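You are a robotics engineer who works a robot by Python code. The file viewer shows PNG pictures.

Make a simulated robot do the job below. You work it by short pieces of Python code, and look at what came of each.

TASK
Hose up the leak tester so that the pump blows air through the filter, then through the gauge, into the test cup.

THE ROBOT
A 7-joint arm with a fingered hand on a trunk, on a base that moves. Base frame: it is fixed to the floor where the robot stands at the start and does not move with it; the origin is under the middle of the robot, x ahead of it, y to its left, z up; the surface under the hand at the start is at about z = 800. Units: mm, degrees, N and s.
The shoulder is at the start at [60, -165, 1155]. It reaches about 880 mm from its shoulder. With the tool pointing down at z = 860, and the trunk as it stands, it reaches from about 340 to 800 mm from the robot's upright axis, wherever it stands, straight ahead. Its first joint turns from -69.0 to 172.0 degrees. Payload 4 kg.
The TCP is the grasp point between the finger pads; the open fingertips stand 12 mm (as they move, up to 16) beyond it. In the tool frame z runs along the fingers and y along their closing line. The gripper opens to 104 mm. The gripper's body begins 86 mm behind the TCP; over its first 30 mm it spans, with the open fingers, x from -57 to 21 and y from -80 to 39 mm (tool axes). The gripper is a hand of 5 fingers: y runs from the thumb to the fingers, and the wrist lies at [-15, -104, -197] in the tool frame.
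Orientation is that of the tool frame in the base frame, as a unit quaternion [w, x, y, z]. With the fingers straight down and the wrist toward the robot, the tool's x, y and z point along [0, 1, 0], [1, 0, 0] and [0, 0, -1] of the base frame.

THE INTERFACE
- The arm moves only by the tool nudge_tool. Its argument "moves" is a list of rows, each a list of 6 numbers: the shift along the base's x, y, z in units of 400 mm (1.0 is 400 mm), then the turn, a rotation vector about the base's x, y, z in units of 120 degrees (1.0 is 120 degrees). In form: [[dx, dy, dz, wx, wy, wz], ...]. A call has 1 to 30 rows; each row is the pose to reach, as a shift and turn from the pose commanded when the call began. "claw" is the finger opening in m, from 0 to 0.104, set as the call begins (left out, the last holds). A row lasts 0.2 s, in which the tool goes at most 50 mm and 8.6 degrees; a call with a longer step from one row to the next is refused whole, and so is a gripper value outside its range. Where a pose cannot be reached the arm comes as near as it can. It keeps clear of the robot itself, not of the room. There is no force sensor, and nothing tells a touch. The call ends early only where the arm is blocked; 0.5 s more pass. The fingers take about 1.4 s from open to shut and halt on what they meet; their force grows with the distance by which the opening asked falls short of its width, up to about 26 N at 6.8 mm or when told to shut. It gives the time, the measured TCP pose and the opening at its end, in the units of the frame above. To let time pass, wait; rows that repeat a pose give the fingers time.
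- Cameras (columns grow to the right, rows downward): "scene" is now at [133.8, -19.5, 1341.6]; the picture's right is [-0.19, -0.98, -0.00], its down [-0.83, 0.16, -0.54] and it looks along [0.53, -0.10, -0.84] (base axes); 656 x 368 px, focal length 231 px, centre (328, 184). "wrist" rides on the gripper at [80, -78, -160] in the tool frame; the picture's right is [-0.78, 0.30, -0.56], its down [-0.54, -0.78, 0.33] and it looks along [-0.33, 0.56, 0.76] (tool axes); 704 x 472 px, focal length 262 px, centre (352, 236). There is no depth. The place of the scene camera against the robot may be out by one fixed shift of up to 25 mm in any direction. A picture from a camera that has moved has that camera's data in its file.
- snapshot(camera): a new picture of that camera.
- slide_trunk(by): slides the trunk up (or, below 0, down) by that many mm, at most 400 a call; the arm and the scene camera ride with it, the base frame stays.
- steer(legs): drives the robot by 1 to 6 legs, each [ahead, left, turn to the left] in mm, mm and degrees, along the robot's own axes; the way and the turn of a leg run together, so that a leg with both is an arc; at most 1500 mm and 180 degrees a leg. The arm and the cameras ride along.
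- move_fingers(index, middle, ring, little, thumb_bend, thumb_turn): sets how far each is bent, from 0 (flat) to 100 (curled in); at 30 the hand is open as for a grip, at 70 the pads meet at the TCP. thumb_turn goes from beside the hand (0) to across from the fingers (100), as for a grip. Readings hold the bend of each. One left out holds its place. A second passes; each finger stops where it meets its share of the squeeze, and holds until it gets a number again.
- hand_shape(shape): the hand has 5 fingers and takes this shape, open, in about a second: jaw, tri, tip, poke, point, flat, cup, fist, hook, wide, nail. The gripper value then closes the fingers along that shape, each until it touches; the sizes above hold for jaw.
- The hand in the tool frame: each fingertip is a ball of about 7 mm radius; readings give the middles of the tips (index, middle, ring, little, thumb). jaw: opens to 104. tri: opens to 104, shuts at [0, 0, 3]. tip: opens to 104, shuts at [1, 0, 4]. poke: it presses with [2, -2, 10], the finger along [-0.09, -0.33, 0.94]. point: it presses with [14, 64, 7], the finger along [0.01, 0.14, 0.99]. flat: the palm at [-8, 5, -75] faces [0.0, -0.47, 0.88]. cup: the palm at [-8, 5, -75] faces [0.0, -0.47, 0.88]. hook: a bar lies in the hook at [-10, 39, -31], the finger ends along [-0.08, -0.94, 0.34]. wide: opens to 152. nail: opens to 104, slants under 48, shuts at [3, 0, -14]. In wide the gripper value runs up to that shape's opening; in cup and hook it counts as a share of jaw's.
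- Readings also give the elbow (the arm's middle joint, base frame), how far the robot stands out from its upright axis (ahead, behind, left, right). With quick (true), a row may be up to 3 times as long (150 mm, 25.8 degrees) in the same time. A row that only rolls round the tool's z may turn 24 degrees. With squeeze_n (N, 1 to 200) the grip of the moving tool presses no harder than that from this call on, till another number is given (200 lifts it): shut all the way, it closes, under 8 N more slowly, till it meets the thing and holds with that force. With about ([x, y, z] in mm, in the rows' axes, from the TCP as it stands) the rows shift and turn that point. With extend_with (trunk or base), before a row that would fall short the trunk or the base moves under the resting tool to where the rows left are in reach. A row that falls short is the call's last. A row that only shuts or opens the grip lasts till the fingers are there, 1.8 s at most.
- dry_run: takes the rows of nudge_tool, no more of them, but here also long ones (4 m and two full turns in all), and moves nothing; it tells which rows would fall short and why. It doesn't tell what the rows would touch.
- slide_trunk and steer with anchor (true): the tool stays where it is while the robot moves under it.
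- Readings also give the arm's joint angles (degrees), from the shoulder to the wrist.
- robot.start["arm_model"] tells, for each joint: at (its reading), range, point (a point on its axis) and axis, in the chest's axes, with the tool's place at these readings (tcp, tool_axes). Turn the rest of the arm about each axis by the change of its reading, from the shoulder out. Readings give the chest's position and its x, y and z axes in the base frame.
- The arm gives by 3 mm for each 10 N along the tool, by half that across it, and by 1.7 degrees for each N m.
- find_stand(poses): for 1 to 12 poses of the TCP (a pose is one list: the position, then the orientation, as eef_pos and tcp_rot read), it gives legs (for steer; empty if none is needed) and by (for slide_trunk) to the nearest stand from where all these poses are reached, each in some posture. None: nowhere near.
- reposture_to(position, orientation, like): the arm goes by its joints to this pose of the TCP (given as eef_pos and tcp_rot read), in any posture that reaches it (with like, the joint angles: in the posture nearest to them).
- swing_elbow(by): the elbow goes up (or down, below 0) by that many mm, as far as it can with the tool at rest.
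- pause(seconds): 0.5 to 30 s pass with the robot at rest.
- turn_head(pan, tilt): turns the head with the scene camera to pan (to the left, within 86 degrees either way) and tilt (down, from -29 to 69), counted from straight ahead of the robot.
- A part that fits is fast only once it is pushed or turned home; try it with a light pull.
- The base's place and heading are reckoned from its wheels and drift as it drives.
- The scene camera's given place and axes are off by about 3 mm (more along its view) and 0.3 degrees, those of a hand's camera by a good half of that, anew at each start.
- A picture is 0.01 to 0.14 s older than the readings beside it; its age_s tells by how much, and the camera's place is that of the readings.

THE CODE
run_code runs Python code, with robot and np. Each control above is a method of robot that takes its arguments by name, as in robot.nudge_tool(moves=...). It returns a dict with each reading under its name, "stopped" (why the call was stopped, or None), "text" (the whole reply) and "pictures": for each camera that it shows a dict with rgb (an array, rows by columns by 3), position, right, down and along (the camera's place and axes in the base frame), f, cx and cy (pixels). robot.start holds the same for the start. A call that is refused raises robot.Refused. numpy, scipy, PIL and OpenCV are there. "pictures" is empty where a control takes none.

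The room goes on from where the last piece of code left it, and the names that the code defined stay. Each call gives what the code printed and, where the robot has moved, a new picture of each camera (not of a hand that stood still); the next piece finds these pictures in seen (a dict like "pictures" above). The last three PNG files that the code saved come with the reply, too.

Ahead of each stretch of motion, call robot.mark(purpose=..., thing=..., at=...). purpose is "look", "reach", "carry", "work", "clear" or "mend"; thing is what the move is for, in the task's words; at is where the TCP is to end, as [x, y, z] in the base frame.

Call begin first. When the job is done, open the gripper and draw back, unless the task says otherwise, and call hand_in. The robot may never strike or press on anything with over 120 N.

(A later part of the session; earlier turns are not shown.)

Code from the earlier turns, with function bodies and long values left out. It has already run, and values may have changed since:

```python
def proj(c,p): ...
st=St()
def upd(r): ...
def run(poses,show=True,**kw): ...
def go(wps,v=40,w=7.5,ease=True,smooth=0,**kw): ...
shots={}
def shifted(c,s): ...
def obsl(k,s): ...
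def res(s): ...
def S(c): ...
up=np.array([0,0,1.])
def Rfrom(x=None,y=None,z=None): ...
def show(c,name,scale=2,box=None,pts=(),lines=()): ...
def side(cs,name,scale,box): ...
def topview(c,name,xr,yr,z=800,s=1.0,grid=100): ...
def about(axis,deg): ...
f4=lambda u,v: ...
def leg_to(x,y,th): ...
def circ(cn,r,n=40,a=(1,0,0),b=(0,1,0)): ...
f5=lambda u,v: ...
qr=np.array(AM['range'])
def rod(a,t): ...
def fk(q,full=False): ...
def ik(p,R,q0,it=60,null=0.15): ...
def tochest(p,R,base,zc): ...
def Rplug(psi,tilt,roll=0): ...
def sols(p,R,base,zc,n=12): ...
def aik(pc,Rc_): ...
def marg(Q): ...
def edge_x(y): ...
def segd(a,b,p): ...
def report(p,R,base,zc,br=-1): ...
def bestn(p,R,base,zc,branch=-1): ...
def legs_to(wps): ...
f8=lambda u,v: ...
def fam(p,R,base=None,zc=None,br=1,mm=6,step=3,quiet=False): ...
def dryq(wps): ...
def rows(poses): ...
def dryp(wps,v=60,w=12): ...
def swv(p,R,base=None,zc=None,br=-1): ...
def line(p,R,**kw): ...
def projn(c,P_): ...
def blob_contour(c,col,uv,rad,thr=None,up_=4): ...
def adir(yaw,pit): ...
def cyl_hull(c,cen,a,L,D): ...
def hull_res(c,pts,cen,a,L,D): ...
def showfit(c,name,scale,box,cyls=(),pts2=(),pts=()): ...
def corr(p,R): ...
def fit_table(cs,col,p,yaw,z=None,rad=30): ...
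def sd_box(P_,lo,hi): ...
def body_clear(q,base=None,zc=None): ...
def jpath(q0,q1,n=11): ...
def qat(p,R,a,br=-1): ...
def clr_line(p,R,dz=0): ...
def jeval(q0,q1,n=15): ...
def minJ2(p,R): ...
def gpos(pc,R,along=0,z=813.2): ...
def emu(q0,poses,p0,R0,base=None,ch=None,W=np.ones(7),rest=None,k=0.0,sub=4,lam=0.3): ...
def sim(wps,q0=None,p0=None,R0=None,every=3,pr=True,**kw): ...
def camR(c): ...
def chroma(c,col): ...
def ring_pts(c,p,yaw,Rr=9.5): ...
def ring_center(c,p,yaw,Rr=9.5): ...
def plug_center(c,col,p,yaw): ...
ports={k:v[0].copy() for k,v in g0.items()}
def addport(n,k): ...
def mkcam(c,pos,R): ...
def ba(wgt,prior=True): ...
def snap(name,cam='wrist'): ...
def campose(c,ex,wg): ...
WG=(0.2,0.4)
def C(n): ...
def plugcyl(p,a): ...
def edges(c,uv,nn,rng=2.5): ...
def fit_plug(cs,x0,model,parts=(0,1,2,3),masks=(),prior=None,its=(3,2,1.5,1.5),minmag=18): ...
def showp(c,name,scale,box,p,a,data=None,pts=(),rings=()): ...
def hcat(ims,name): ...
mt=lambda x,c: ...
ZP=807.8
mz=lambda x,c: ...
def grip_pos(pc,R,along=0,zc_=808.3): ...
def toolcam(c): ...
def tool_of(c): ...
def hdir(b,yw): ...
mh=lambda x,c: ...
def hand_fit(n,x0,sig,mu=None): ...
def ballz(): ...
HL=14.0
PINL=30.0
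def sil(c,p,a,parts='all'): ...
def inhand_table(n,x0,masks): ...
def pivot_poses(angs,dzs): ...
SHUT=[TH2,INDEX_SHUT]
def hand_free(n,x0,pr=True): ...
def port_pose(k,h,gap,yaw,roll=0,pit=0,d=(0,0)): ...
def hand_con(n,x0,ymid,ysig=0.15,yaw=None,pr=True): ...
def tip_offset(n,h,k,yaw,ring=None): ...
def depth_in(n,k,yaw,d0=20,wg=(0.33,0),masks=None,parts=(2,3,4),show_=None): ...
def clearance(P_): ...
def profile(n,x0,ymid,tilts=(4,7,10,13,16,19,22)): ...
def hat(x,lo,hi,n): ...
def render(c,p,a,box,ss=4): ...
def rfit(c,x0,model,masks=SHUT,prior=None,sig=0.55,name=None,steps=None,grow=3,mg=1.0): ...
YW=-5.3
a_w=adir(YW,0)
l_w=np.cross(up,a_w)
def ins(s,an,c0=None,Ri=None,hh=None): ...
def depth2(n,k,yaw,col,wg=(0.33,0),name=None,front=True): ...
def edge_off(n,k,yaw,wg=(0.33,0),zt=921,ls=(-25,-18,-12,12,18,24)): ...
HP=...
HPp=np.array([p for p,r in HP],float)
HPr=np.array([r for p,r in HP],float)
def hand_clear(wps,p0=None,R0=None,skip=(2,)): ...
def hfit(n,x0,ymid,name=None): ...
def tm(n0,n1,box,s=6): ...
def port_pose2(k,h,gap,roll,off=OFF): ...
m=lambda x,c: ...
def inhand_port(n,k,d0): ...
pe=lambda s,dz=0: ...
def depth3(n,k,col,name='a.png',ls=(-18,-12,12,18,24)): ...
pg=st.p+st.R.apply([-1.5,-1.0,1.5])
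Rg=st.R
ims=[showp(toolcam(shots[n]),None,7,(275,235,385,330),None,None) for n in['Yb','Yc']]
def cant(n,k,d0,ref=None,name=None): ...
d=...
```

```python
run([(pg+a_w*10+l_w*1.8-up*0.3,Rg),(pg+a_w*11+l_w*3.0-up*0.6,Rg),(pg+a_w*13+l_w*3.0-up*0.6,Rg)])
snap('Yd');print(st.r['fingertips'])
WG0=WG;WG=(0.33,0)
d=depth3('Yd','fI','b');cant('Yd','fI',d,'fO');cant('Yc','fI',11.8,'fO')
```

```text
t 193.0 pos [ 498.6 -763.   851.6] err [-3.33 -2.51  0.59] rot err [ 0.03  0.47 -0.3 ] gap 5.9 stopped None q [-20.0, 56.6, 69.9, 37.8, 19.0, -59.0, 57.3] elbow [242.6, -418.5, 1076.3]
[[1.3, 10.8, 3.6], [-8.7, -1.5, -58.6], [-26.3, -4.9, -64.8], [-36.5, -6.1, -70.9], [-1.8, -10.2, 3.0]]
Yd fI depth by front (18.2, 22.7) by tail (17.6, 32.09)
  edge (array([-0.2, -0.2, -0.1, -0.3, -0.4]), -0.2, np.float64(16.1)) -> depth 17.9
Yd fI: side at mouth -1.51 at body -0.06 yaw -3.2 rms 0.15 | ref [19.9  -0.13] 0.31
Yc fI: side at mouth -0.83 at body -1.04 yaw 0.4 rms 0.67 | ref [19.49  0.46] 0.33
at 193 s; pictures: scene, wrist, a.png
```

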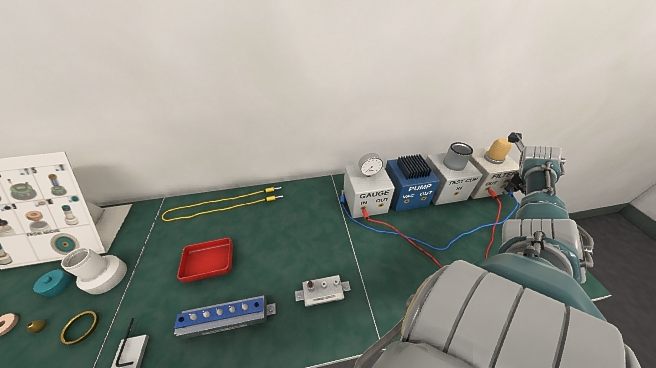

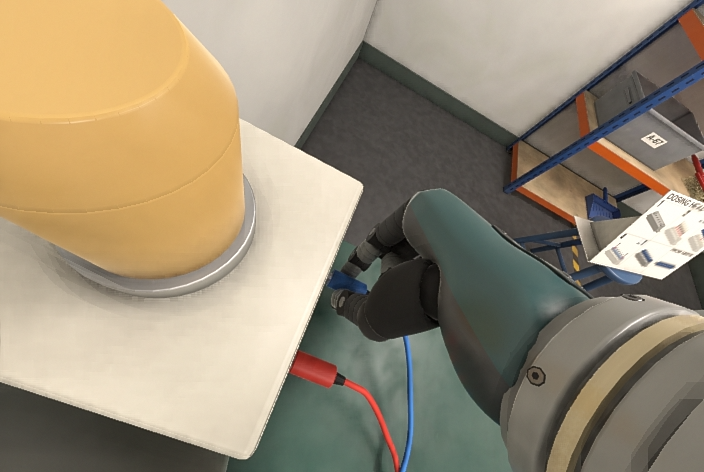

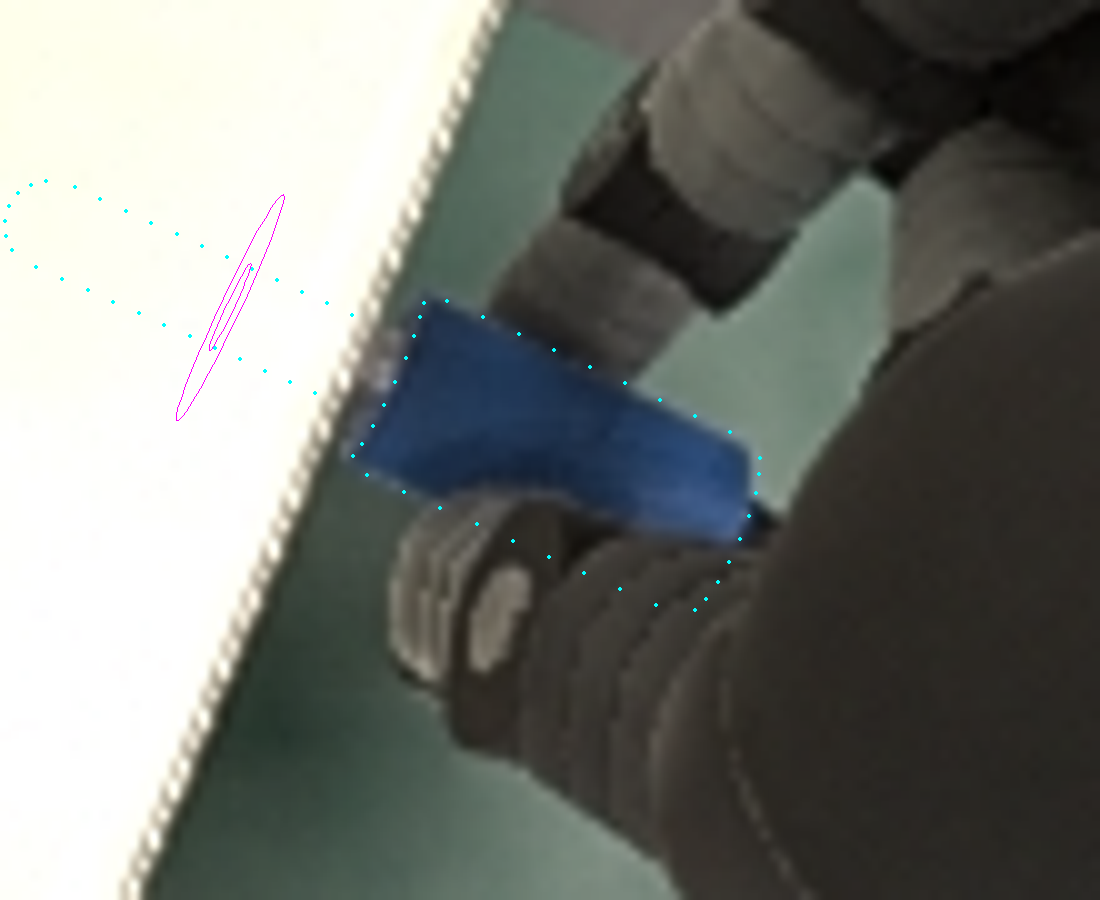

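```python
run([(pg+a_w*s+l_w*t-up*z,Rg) for s,t,z in[(15.5,3.3,.7),(18,3.8,.9),(20,4.2,1.1)]])
snap('Ye');print(st.r['fingertips'])
d=depth3('Ye','fI','b');cant('Ye','fI',d,'fO')
```

```text
t 194.1 pos [ 501.4 -763.6  850.8] err [-7.61 -3.66  0.29] rot err [ 0.06  0.82 -0.4 ] gap 5.9 stopped None q [-18.3, 57.9, 68.3, 35.4, 18.6, -58.3, 57.4] elbow [250.1, -420.2, 1081.1]
[[1.3, 10.8, 3.6], [-8.7, -1.5, -58.6], [-24.8, -4.6, -64.2], [-36.5, -6.1, -70.9], [-1.8, -10.9, 2.0]]
Ye fI depth by front (16.1, 30.23) by tail (18.8, 29.1)
  edge (array([-1.3, -1.4, -1.4, -1.3, -1.2]), -1.3, np.float64(20.5)) -> depth 18.6
Ye fI: side at mouth 0.88 at body 0.98 yaw -0.2 rms 0.02 | ref [18.82  0.59] 0.36
at 194 s; pictures: scene, wrist, a.png
```

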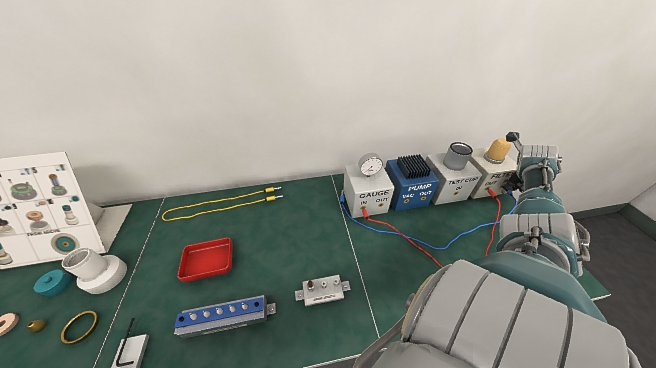

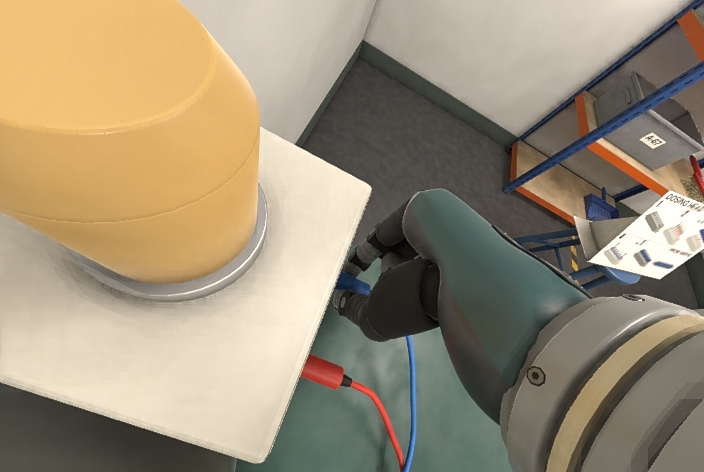

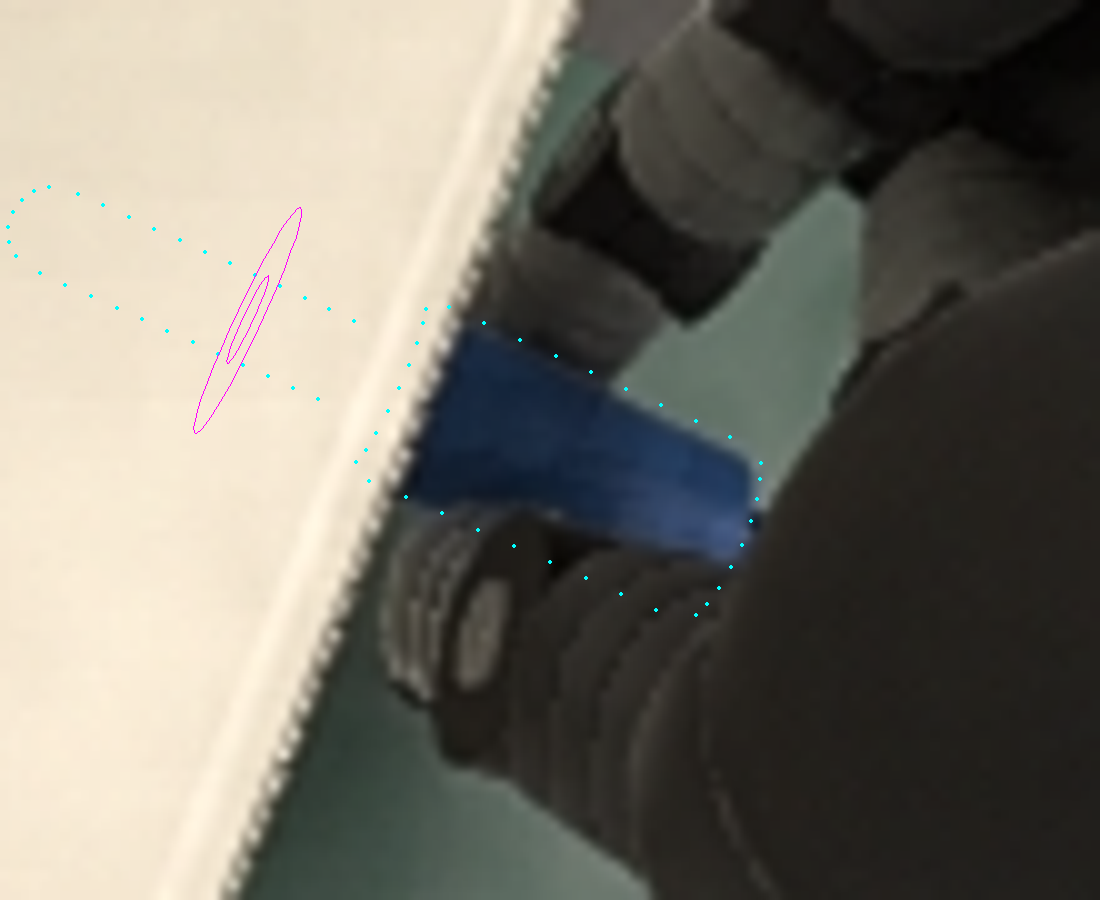

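```python
run([(pg+a_w*s+l_w*t-up*z,Rg) for s,t,z in[(15,2.5,.5),(10,1.0,0),(7.5,0.6,0)]])
snap('Yf');d=depth3('Yf','fI','b');cant('Yf','fI',d,'fO')
pn=pg+a_w*9.3+l_w*0.9
robot.mark(purpose='clear',thing='blue hose plug in filter IN',at=[float(v) for v in pn+Rg.apply([0,0,-38])])
run([(pn,Rg)]*4,claw=0.026)
snap('Yg');snap('Ygs','scene');print(st.r['fingertips']);d=depth3('Yg','fI','b');cant('Yg','fI',d,'fO')
cs=S(shots['Ygs']);topview(cs,'b.png',(480,800),(-400,-60),z=807.8,s=3,grid=50)
```

```text
t 194.9 pos [ 500.3 -761.7  852.1] err [4.07 0.67 0.49] rot err [-0.15  0.23  0.13] gap 5.9 stopped None q [-20.8, 56.1, 70.8, 38.7, 19.4, -59.0, 56.8] elbow [240.8, -419.3, 1073.9]
Yf fI depth by front (19.7, 31.88) by tail (19.6, 21.9)
  edge (array([-0.2, -0.4, -0.1, -0.6, -0.6]), -0.35, np.float64(16.3)) -> depth 19.8
Yf fI: side at mouth -0.29 at body 1.01 yaw -3.1 rms 0.05 | ref [19.76  0.63] 0.37
t 196.1 pos [ 499.5 -763.1  851.5] err [ 1.45 -0.86 -0.11] rot err [-0.02  0.23  0.03] gap 27.9 stopped None q [-20.4, 56.3, 70.5, 38.4, 19.3, -58.9, 56.9] elbow [241.9, -425.0, 1073.1]
[[0.1, 20.5, 4.8], [-9.2, -2.9, -51.9], [-25.5, -6.0, -60.4], [-37.8, -6.9, -66.8], [-0.4, -22.7, 3.0]]
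Yg fI depth by front (19.9, 34.95) by tail (19.5, 32.1)
  edge (array([-0.5, -0.4, -0.2, -0.3, -0.4]), -0.35, np.float64(16.1)) -> depth 19.9
Yg fI: side at mouth -0.44 at body 0.75 yaw -2.8 rms 0.07 | ref [19.91  0.68] 0.36
at 196 s; pictures: scene, wrist, a.png, b.png
```

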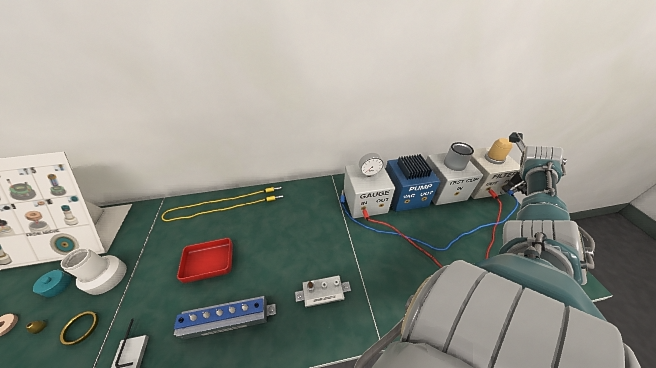

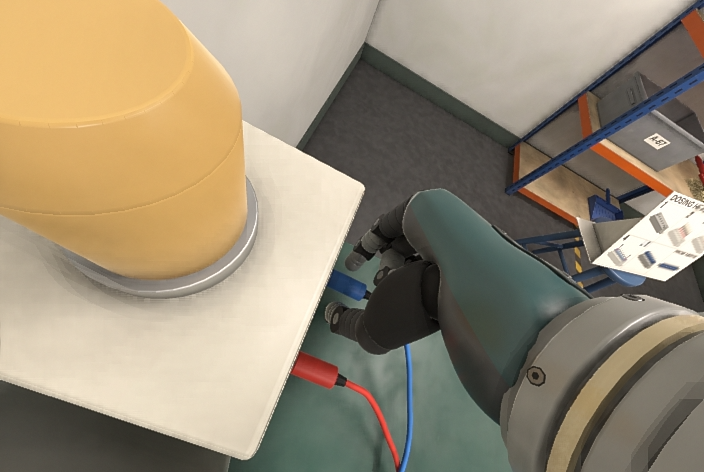

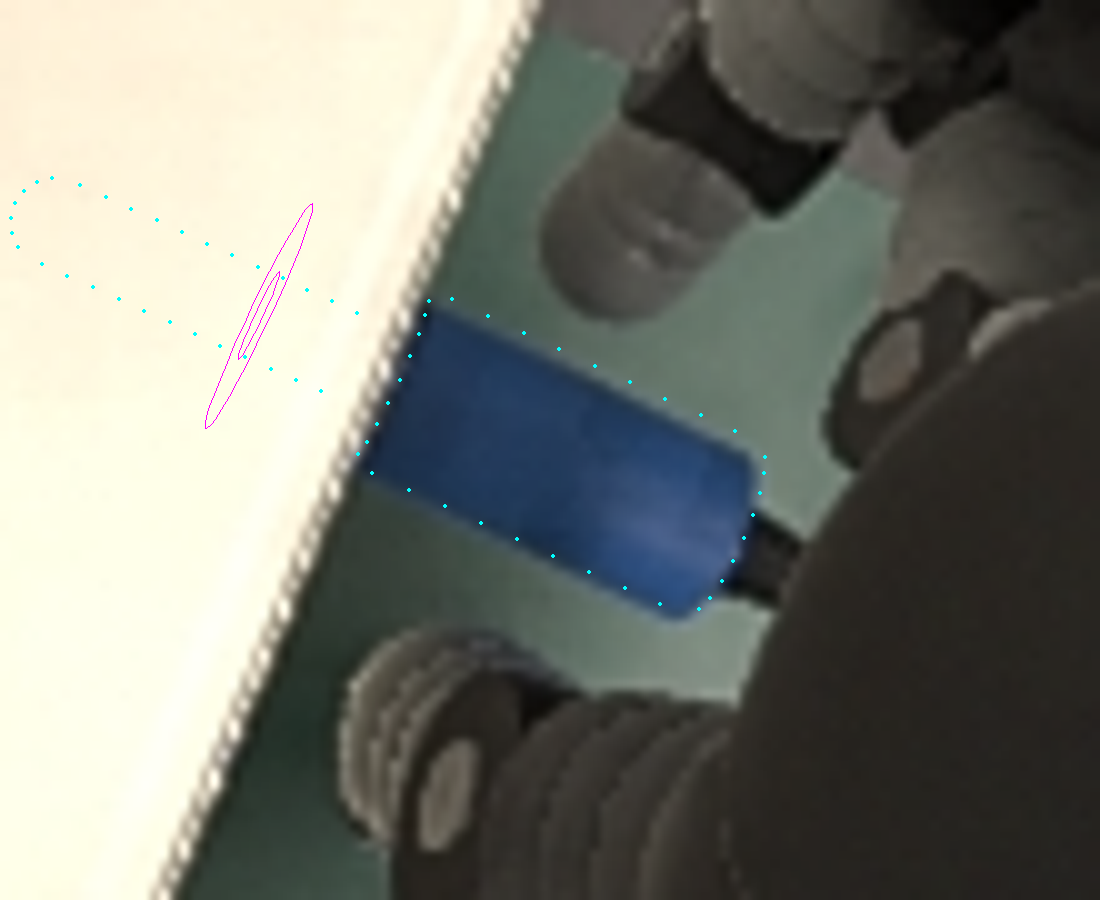

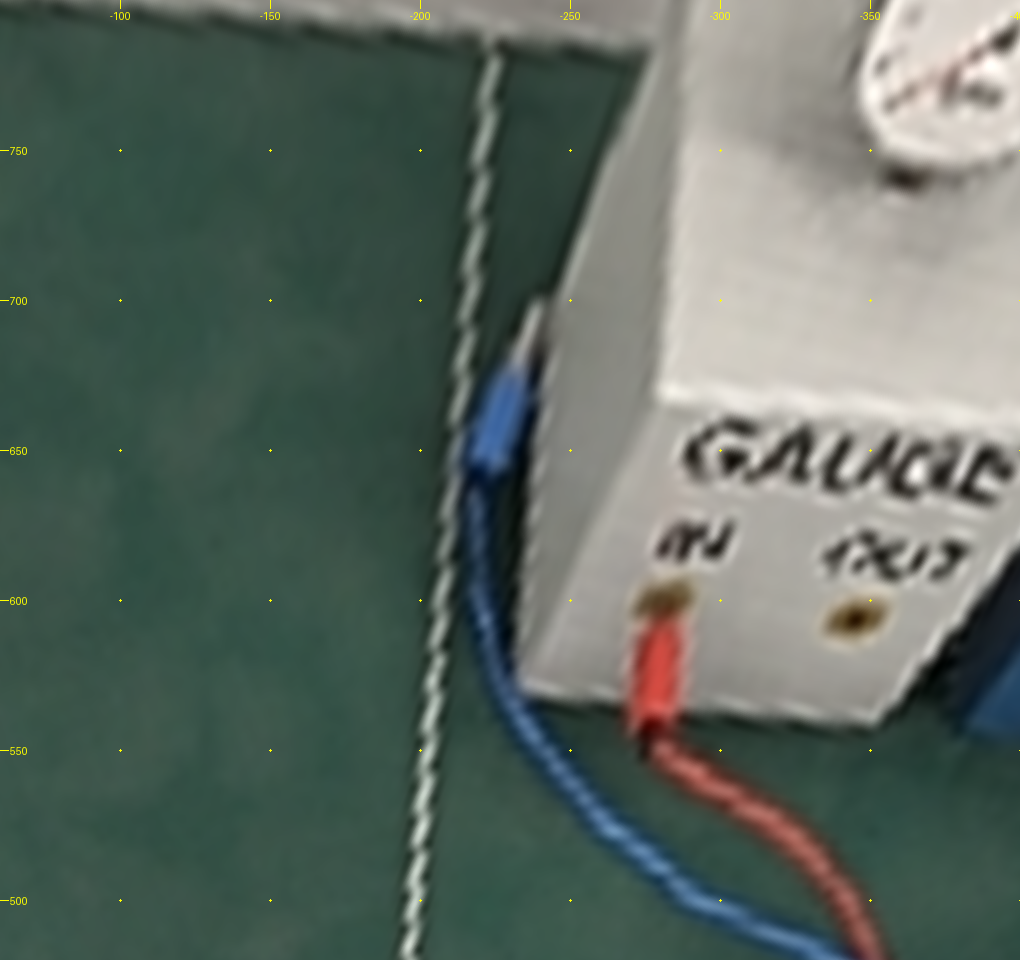

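```python
WG=(0.3,0.2)
FP=np.array([14,64,7.])
HP_tip=(HP,HPp,HPr)
HPpt=[((14,63,0),7),((14,60,-25),9),((14,56,-50),11),((12,50,-75),14),((0,-30,-45),18),((-30,20,-45),25),((-15,-10,-105),42),((-15,-55,-150),45),((80,-78,-160),22),((85,-88,-178),22),((40,-85,-170),15)]
def use(hp):
    global HP,HPp,HPr
    HP=hp;HPp=np.array([p for p,r in HP],float);HPr=np.array([r for p,r in HP],float)
HPtip=HP_tip[0]
def fp(p,R): return (np.array(p,float)-R.apply(FP)-[0.8,-0.7,0],R)
Rp=Rplug(-5,10,-8)
w1=[(st.p+Rg.apply([0,0,-40]),Rg),([455,-700,905],Rplug(-3,13,3))]
w2=[([465,-330,912],Rplug(3,12,-2)),([505,-135,905],Rplug(0,10,-8)),fp([585,-200,868],Rp),fp([615,-213,835],Rp)]
w3=[fp([618,-219,804],Rp),fp([560,-180,804],Rp),fp([495,-155,804],Rp)]
RB=Rplug(-23,10);w4=[(grip_pos([535,-168,ZP],RB,0,808)+[0,0,30],RB),(grip_pos([535,-168,ZP],RB,0,808),RB)]
use(HPtip);hand_clear(w1);o=sim(w1)
use(HPpt);hand_clear(w2,p0=o[1],R0=o[2]);o=sim(w2,*o);hand_clear(w3,p0=o[1],R0=o[2]);o=sim(w3,*o);use(HPtip);hand_clear(w4,p0=o[1],R0=o[2]);o=sim(w4,*o)
print(qr);print(dryp(w1+w2+w3+w4))
```

```text
hand clear: boxes 10 (part (4, 35, -15) at [ 496 -763  858]); tops 24 (part (80, -78, -160) at [ 496 -763  858])
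4 rows; end [-31  41  78  76  18 -77  61] min margin 35 joint 1 row 4 arm clear 97 body 15 [1, 0] min|J6| 62 maxJ2 56
hand clear: boxes 17 (part (14, 63, 0) at [ 605 -147  831]); tops 43 (part (14, 63, 0) at [ 605 -147  831])
19 rows; end [  20   -1   17   89  -55 -106   94] min margin 0 joint 6 row 11 arm clear 34 body 16 [1, 2] min|J6| 79 maxJ2 38
hand clear: boxes 14 (part (14, 63, 0) at [ 606 -150  814]); tops 40 (part (14, 63, 0) at [ 606 -150  814]); block 13 (part (-30, 20, -45) at [485 -89 800]); jet 17 (part (-15, -10, -105) at [485 -89 800]); head 38 (part (-15, -55, -150) at [485 -89 800])
6 rows; end [   4  -13    9  103  -62 -109  101] min margin 6 joint 6 row 6 arm clear 29 body -15 [1, 2] min|J6| 104 maxJ2 -1
hand clear: block 20 (part (-35, 30, -60) at [488 -94 802]); jet 22 (part (-15, -10, -105) at [488 -94 802])
5 rows; end [  14   -7   26   99  -53 -112  103] min margin 1 joint 6 row 3 arm clear 43 body -8 [1, 2] min|J6| 110 maxJ2 -6
[[ -66.  170.]
 [ -23.  147.]
 [-147.  147.]
 [   2.  144.]
 [-164.  164.]
 [-115.  115.]
 [-172.  172.]]
19 rows: every row is in reach
at 196 s; pictures: scene, wrist
```

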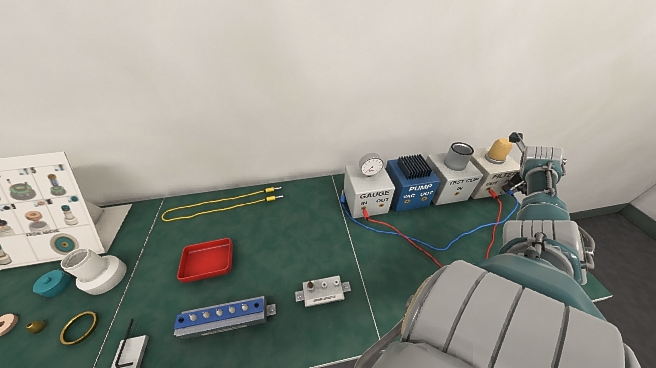

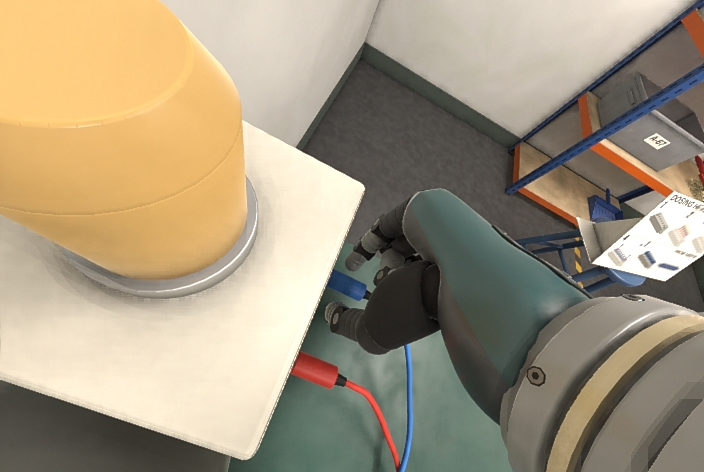

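```python
Rp=Rplug(12,14,-7)
w2=[([465,-330,912],Rplug(14,14,0)),([510,-150,905],Rplug(18,14,-4)),fp([585,-198,868],Rp),fp([614,-214,836],Rp)]
w3=[fp([618,-219,804],Rp),fp([587,-158,804],Rp),fp([548,-140,804],Rp),fp([518,-147,804],Rp)]
RB=Rplug(-12,10);w4=[(grip_pos([562,-145,ZP],RB,0,808)+[0,0,30],RB),(grip_pos([562,-145,ZP],RB,0,808),RB)]
o=sim(w1)
use(HPpt);hand_clear(w2,p0=o[1],R0=o[2]);o=sim(w2,*o);hand_clear(w3,p0=o[1],R0=o[2]);o=sim(w3,*o);use(HPtip);hand_clear(w4,p0=o[1],R0=o[2]);o=sim(w4,*o)
go(w1,v=35,smooth=0.6)
robot.mark(purpose='reach',thing='blue hose beside the gauge',at=[float(v) for v in w3[0][0]])
upd(robot.hand_shape(shape='point'));print(st.r['fingertips'])
go(w2,v=45,smooth=1)
snap('Yh');snap('Yhs','scene')
```

```text
4 rows; end [-31  41  78  76  18 -77  61] min margin 35 joint 1 row 4 arm clear 97 body 15 [1, 0] min|J6| 62 maxJ2 56
hand clear: boxes 15 (part (14, 63, 0) at [ 585 -154  832]); tops 42 (part (14, 63, 0) at [ 585 -154  832])
18 rows; end [   4   16    2  105  -32 -106   98] min margin 0 joint 6 row 13 arm clear 56 body 17 [1, 2] min|J6| 79 maxJ2 38
hand clear: boxes 13 (part (14, 63, 0) at [ 587 -156  814]); tops 39 (part (14, 63, 0) at [ 587 -156  814]); block 19 (part (-30, 20, -45) at [489 -87 800]); jet 10 (part (-15, -10, -105) at [489 -87 800]); head 44 (part (-15, -55, -150) at [505 -83 800])
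6 rows; end [  -4    7   -9  111  -41 -110  106] min margin 5 joint 6 row 6 arm clear 36 body -15 [1, 2] min|J6| 104 maxJ2 16
hand clear: boxes 26 (part (10, 55, -45) at [ 560 -145  816]); block 25 (part (-35, 30, -60) at [493 -90 802]); jet 16 (part (-15, -10, -105) at [493 -90 802])
6 rows; end [  12    3   13   97  -41 -114  105] min margin 0 joint 6 row 3 arm clear 39 body -9 [1, 2] min|J6| 112 maxJ2 7
t 198.1 pos [ 454.6 -700.5  905.1] err [-0.4 -0.5  0.1] rot err [-0.    0.09 -0.  ] gap 28.3 stopped None q [-31.5, 41.1, 77.4, 76.3, 18.1, -77.2, 61.6] elbow [155.0, -406.1, 1032.8]
[[14.8, 67.2, -1.8], [-9.7, -6.6, -55.0], [-25.4, -9.8, -55.8], [-37.2, -9.2, -61.2], [18.8, 31.3, -25.2]]
t 204.0 pos [ 587.1 -155.1  833.2] err [ 2.14 -1.16  1.62] rot err [-0.05  0.04 -0.01] gap 96.2 stopped None q [4.8, 11.4, 5.7, 105.4, -36.2, -103.6, 93.4] elbow [219.9, -173.7, 911.4]
at 204 s; pictures: scene, wrist
```

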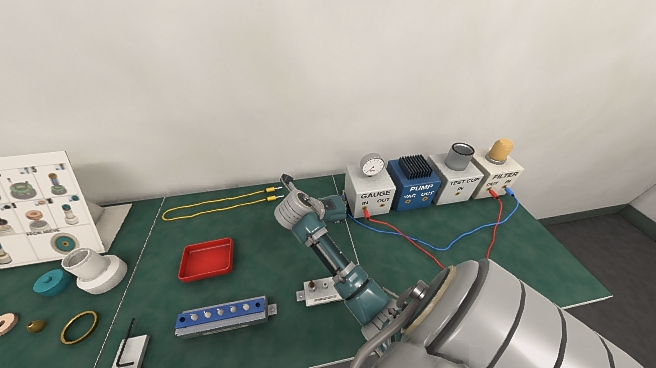

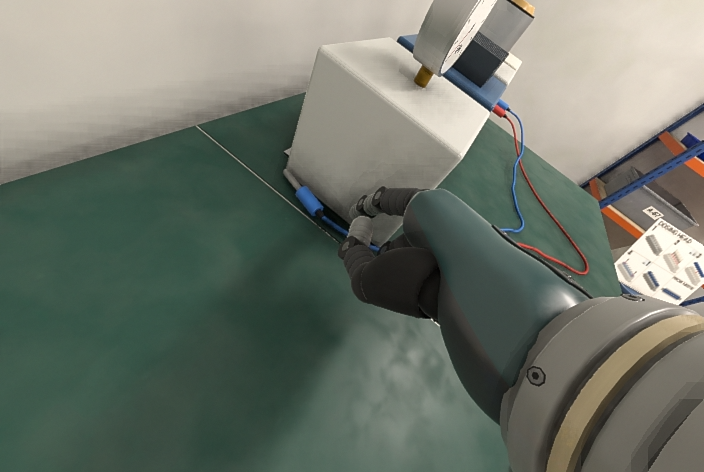

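```python
c=C('Yh')
x,rms,data=fit_plug([c],[660,-226,-20],mz,parts=(2,3,4),its=(4,3,2,1.5));print(x,rms)
topview(c,'a.png',(560,720),(-290,-170),z=803.5,s=7,grid=10)
t=shots['Yh']['tips'];print(t,st.mp+st.mR.apply(t[0]))
showp(c,'b.png',8,(275,165,405,275),*mz(x,c))
```

```text
[ 657.06 -223.72  -19.3 ] 0.40956925045629033
[[ 14.1  62.9  -0.6]
 [-10.1  -7.6 -56.8]
 [-25.4  -8.6 -63.1]
 [-37.1  -9.8 -67.1]
 [ 17.4  30.5 -27.4]] [ 613.22 -212.87  844.87]
at 204 s; pictures: a.png, b.png
```

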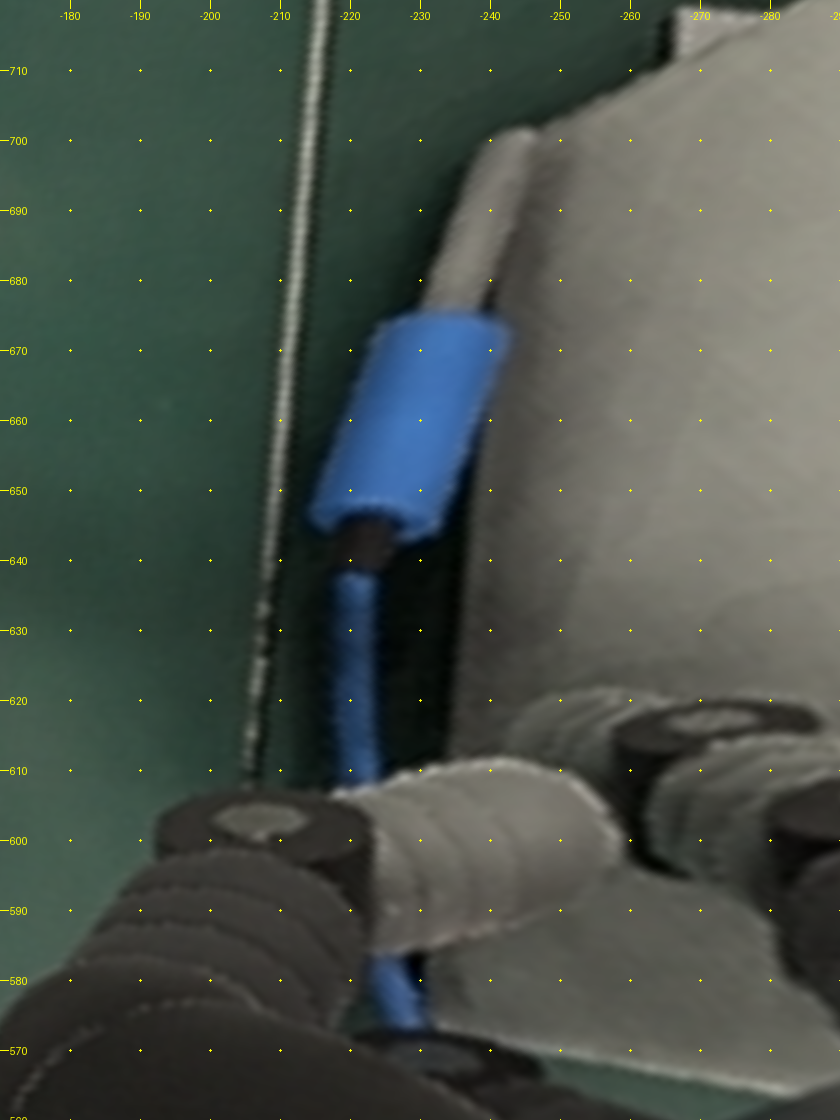

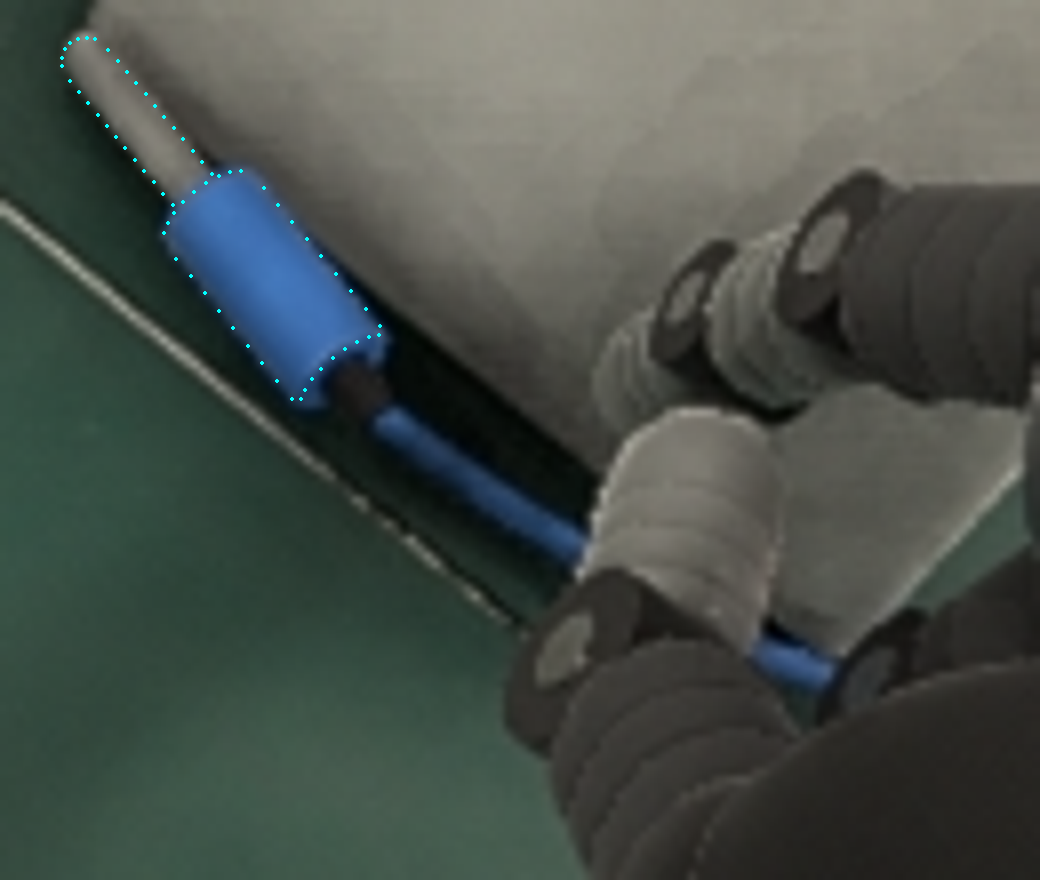

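```python
BP=np.array([14.3,63.5,-0.8])
def bp(p,R): return (np.array(p,float)-R.apply(BP)-[1.2,-0.8,0.8],R)
Rp=Rplug(12,12,-7)
wa=[bp([620,-221,820],Rp),bp([620,-221.3,810.2],Rp)]
wb=[bp([606,-196,810.2],Rp),bp([588,-162,810.2],Rp)]
wc=[bp([552,-142,810.2],Rp),bp([522,-147,810.2],Rp)]
use(HPpt);hand_clear(wa+wb+wc);sim(wa+wb+wc)
go(wa,v=12,w=3)
robot.mark(purpose='work',thing='tow the blue hose plug clear of the gauge',at=[float(v) for v in wc[-1][0]])
go(wb,v=12,smooth=1)
snap('Yi');print(st.r['fingertips'])
topview(C('Yi'),'a.png',(530,720),(-290,-110),z=805,s=5,grid=10)
```

```text
hand clear: boxes 10 (part (14, 63, 0) at [ 589 -159  815]); tops 36 (part (14, 63, 0) at [ 589 -159  815]); block 25 (part (-30, 20, -45) at [494 -88 798]); jet 17 (part (-15, -10, -105) at [494 -88 798])
6 rows; end [  -3    3   -4  110  -45 -108  101] min margin 7 joint 6 row 6 arm clear 35 body -17 [1, 2] min|J6| 102 maxJ2 12
t 205.2 pos [ 594.5 -162.   799. ] err [2.23 0.17 1.07] rot err [-0.21  0.11  0.2 ] gap 0.0 stopped None q [5.1, 12.0, 5.9, 98.8, -34.9, -100.2, 95.4] elbow [224.9, -176.3, 911.0]
t 206.9 pos [ 561.8 -103.1  799.6] err [ 1.53 -0.23  1.67] rot err [-0.21  0.11  0.2 ] gap 0.0 stopped None q [5.1, 6.6, -0.5, 101.0, -40.7, -105.0, 98.6] elbow [208.0, -145.3, 905.1]
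[[14.1, 62.9, -0.6], [-10.1, -7.6, -56.8], [-25.4, -8.6, -63.1], [-37.1, -9.8, -67.1], [17.4, 30.5, -27.4]]
at 207 s; pictures: scene, wrist, a.png
```

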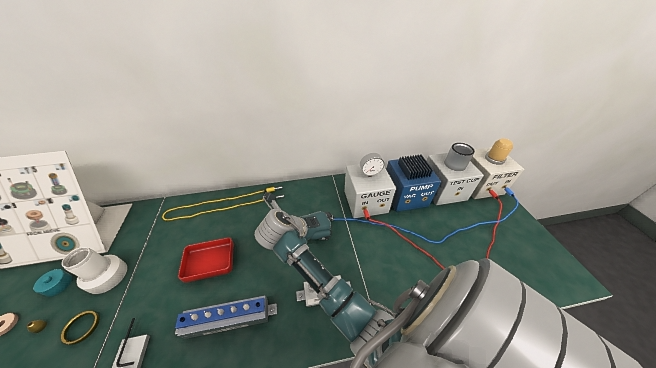

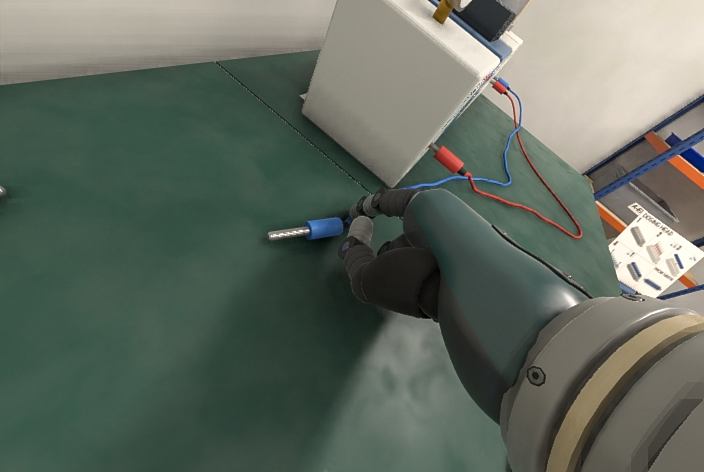

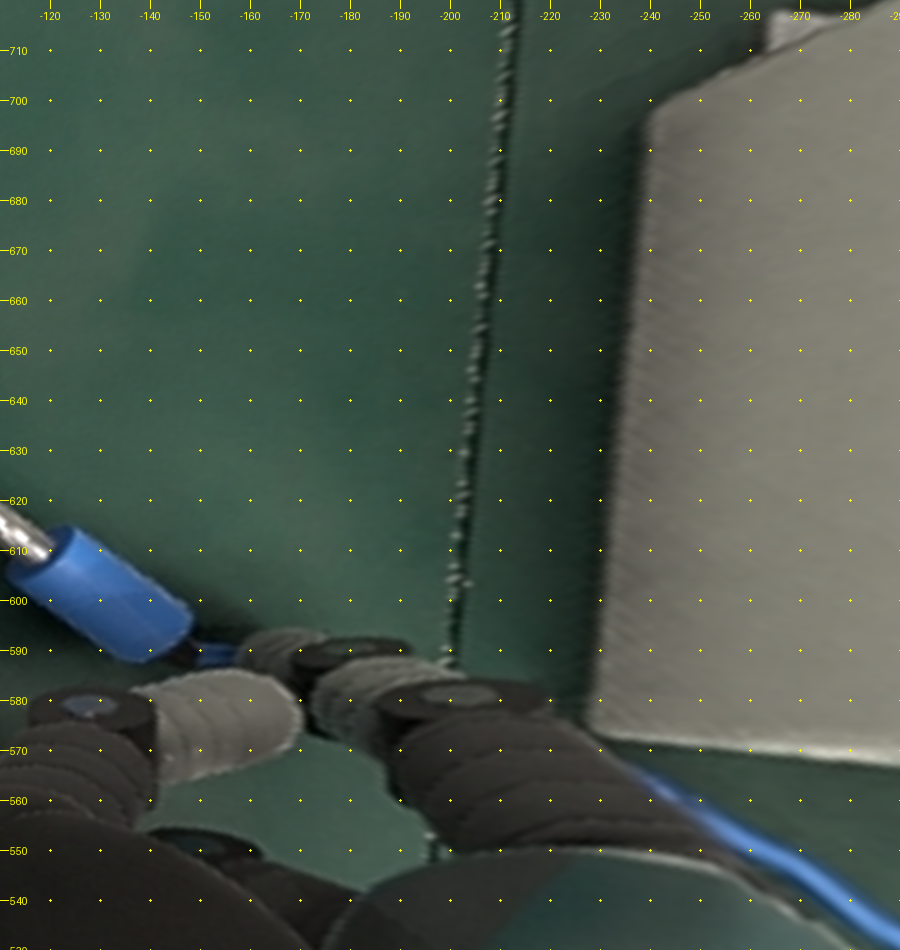

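```python
RB=Rplug(50,12);gB=grip_pos([601,-130,ZP],RB,0,808)
wps=[(st.p+[0,0,22],st.R),(gB+[-4,-3,42],RB)]
hand_clear(wps);sim(wps+[(gB,RB)])
robot.mark(purpose='reach',thing='second blue hose plug',at=[float(v) for v in gB])
go(wps,v=25,smooth=0.7)
upd(robot.hand_shape(shape='tip'));use(HPtip)
snap('Yj');c=C('Yj');topview(c,'a.png',(530,720),(-260,-60),z=ZP,s=5,grid=10)
```

```text
hand clear: boxes 30 (part (-30, 20, -45) at [ 596 -134  853])
8 rows; end [ -4  21   9 109  -8 -83  69] min margin 8 joint 6 row 1 arm clear 45 body -2 [1, 2] min|J6| 83 maxJ2 22
t 209.0 pos [ 598.  -134.6  854.3] err [ 1.55 -0.71  0.94] rot err [-0.01 -0.04  0.09] gap 0.0 stopped None q [-2.5, 22.5, 10.1, 115.4, -5.9, -89.7, 67.3] elbow [215.8, -251.9, 929.8]
at 210 s; pictures: scene, wrist, a.png
```

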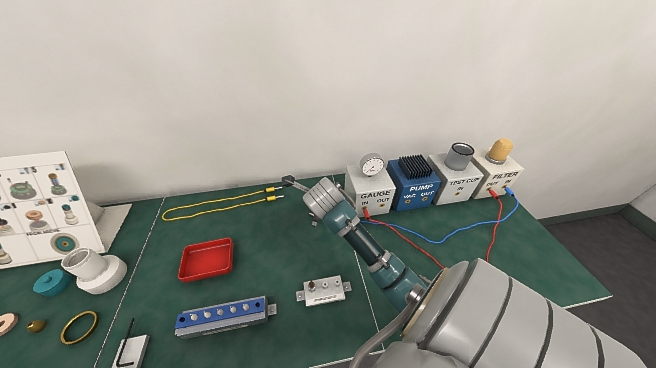

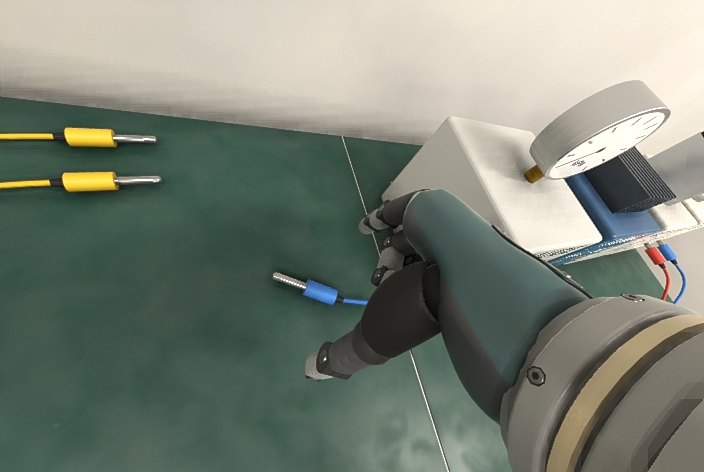

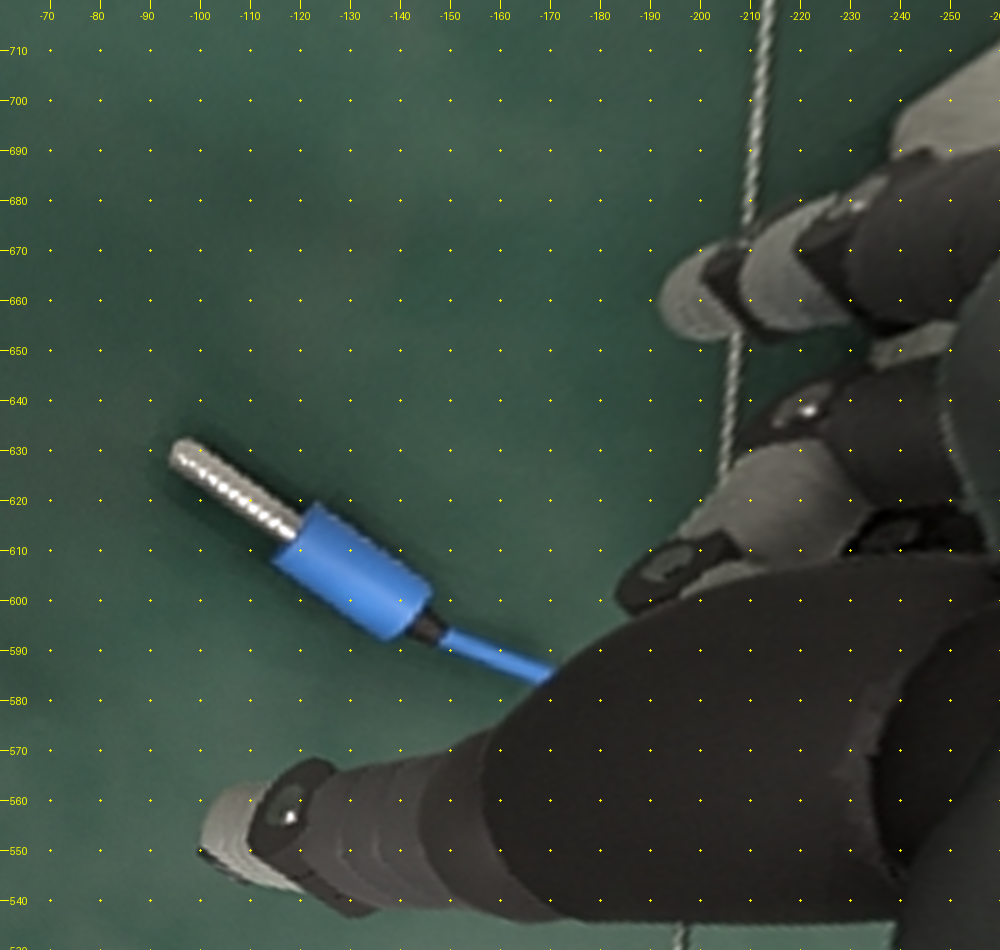

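```python
xb,rms,data=fit_plug([c],[605,-130,54],mz,parts=(0,1,2,3,4),its=(4,3,2,1.5));print(xb,rms)
RB=Rplug(xb[2],13);gB=grip_pos(np.r_[xb[:2],ZP],RB,0.5,808.0);print(gB)
go([(gB+[0,0,10],RB),(gB,RB)],v=8,w=3,claw=0.025)
run([(gB,RB)],claw=0,squeeze_n=9)
snap('Yk');print(st.r['fingertips'])
x,hB0,_=inhand_table('Yk',xb,SHUT)
showp(toolcam(shots['Yk']),'a.png',8,(275,240,385,330),*mh(hB0,0))
```

```text
[ 605.61 -130.02   53.81] 0.6868758653718859
[ 605.43 -130.54  811.34]
t 213.8 pos [ 606.  -132.3  811.9] err [ 0.57 -1.76  0.56] rot err [-0.37 -0.07 -0.09] gap 24.2 stopped None q [-4.3, 21.8, 9.4, 109.2, -5.3, -79.7, 66.6] elbow [203.6, -252.2, 928.5]
t 215.3 pos [ 606.1 -132.1  812.1] err [ 0.67 -1.56  0.76] rot err [-0.37 -0.07 -0.09] gap 10.2 stopped None q [-4.3, 21.8, 9.4, 109.2, -5.3, -79.7, 66.6] elbow [203.7, -252.5, 926.0]
[[1.1, 9.3, 4.1], [-8.8, -3.3, -53.0], [-25.4, -7.1, -59.8], [-36.5, -6.8, -65.7], [0.8, -14.2, 3.4]]
Yk bench [ 604.96 -130.16   58.76] 1.01 | in hand [-0.24 -1.88  3.94 12.77 -4.99] | by size [-2.39  0.06  9.17 13.11 -3.22] 0.84
at 215 s; pictures: scene, wrist, a.png
```

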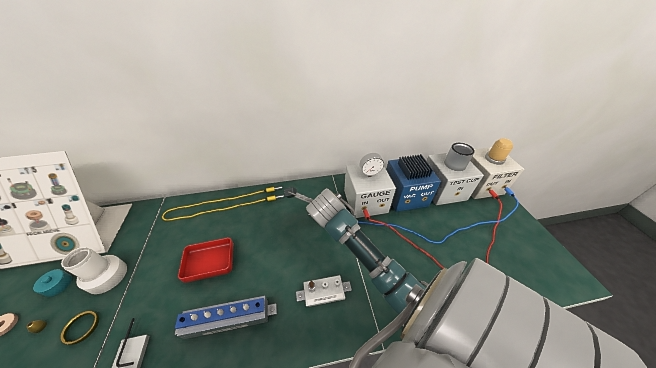

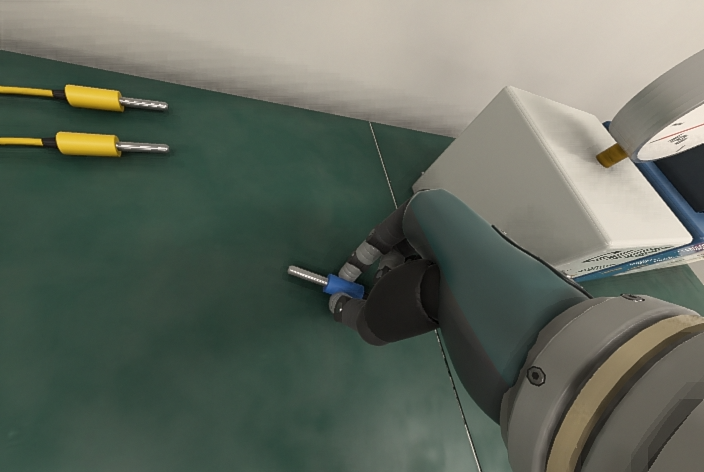

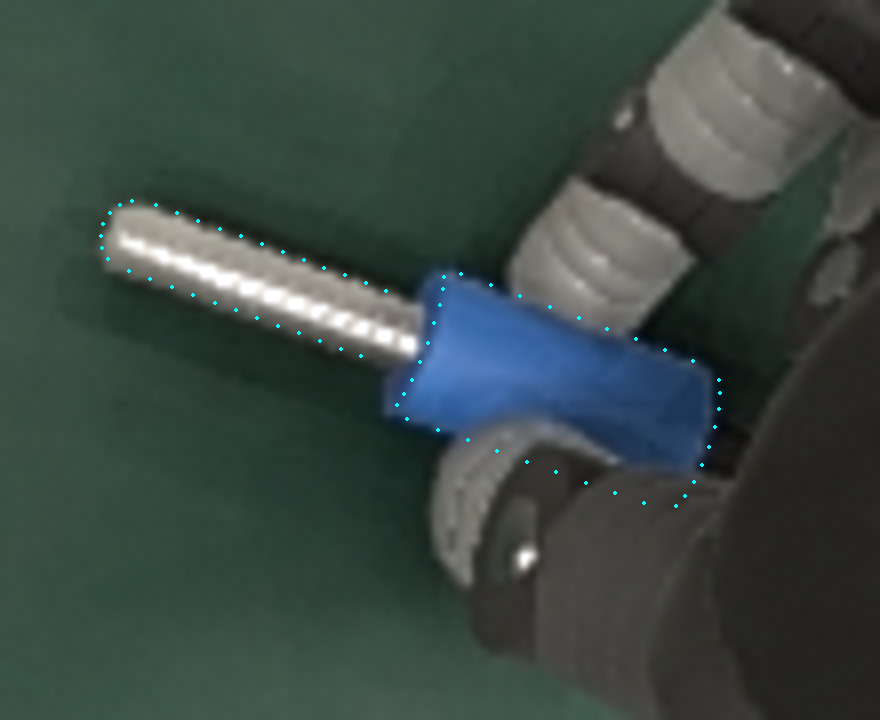

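```python
ports['pO']=np.array([550.9,-471.4,849.7]);ports['gO']=np.array([565.0,-324.0,849.8]);ports['cI']=np.array([540.4,-589.2,849.7])
h=np.array([0,-1.8,4.0,12.5,-3])
pf,Rf=port_pose2('pO',h,24,8)
wps=[(gB+[-3,-2,35],RB),([535,-135,882],Rplug(38,13)),([468,-270,888],Rplug(16,13,4)),([462,-410,874],Rplug(0,13,7)),(pf,Rf)]
hand_clear(wps);sim(wps+[(pf+a_w*55,Rf)])
robot.mark(purpose='carry',thing='blue hose plug to pump OUT',at=[float(v) for v in pf])
go(wps,v=30,smooth=1)
snap('Yl');snap('Yls','scene');print(st.r['fingertips'])
h2=hfit('Yl',h,-1.6)
ims=[showp(toolcam(shots[n]),None,7,(255,230,385,330),*mh(hB0,0)) for n in['Yk','Yl']];hcat(ims,'b.png')
print('thumb',tm('Yk','Yl',(331,296,346,314)),'index',tm('Yk','Yl',(347,252,366,270)))
```

```text
hand clear: boxes 17 (part (10, 55, -45) at [ 518 -170  884])
15 rows; end [ -9  27  53  98  -2 -97  81] min margin 9 joint 6 row 7 arm clear 64 body 2 [1, 0] min|J6| 83 maxJ2 27
t 219.3 pos [ 481.2 -468.7  853.3] err [-0.02 -2.06  0.61] rot err [ 0.09  0.31 -0.05] gap 10.2 stopped None q [-15.3, 21.4, 57.4, 108.1, -1.1, -99.4, 79.2] elbow [151.7, -295.8, 938.4]
[[1.1, 9.3, 4.1], [-8.4, -2.2, -58.3], [-25.4, -4.2, -65.5], [-37.3, -6.4, -70.9], [1.5, -13.8, 1.6]]
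Yl [-0.3  -1.6   5.48  8.87 -2.65] 6.8 tip [43.13 -3.64 12.26]
thumb (array([-0.5 , -0.83]), 0.72) index (array([1.67, 1.  ]), 0.74)
at 219 s; pictures: scene, wrist, b.png
```

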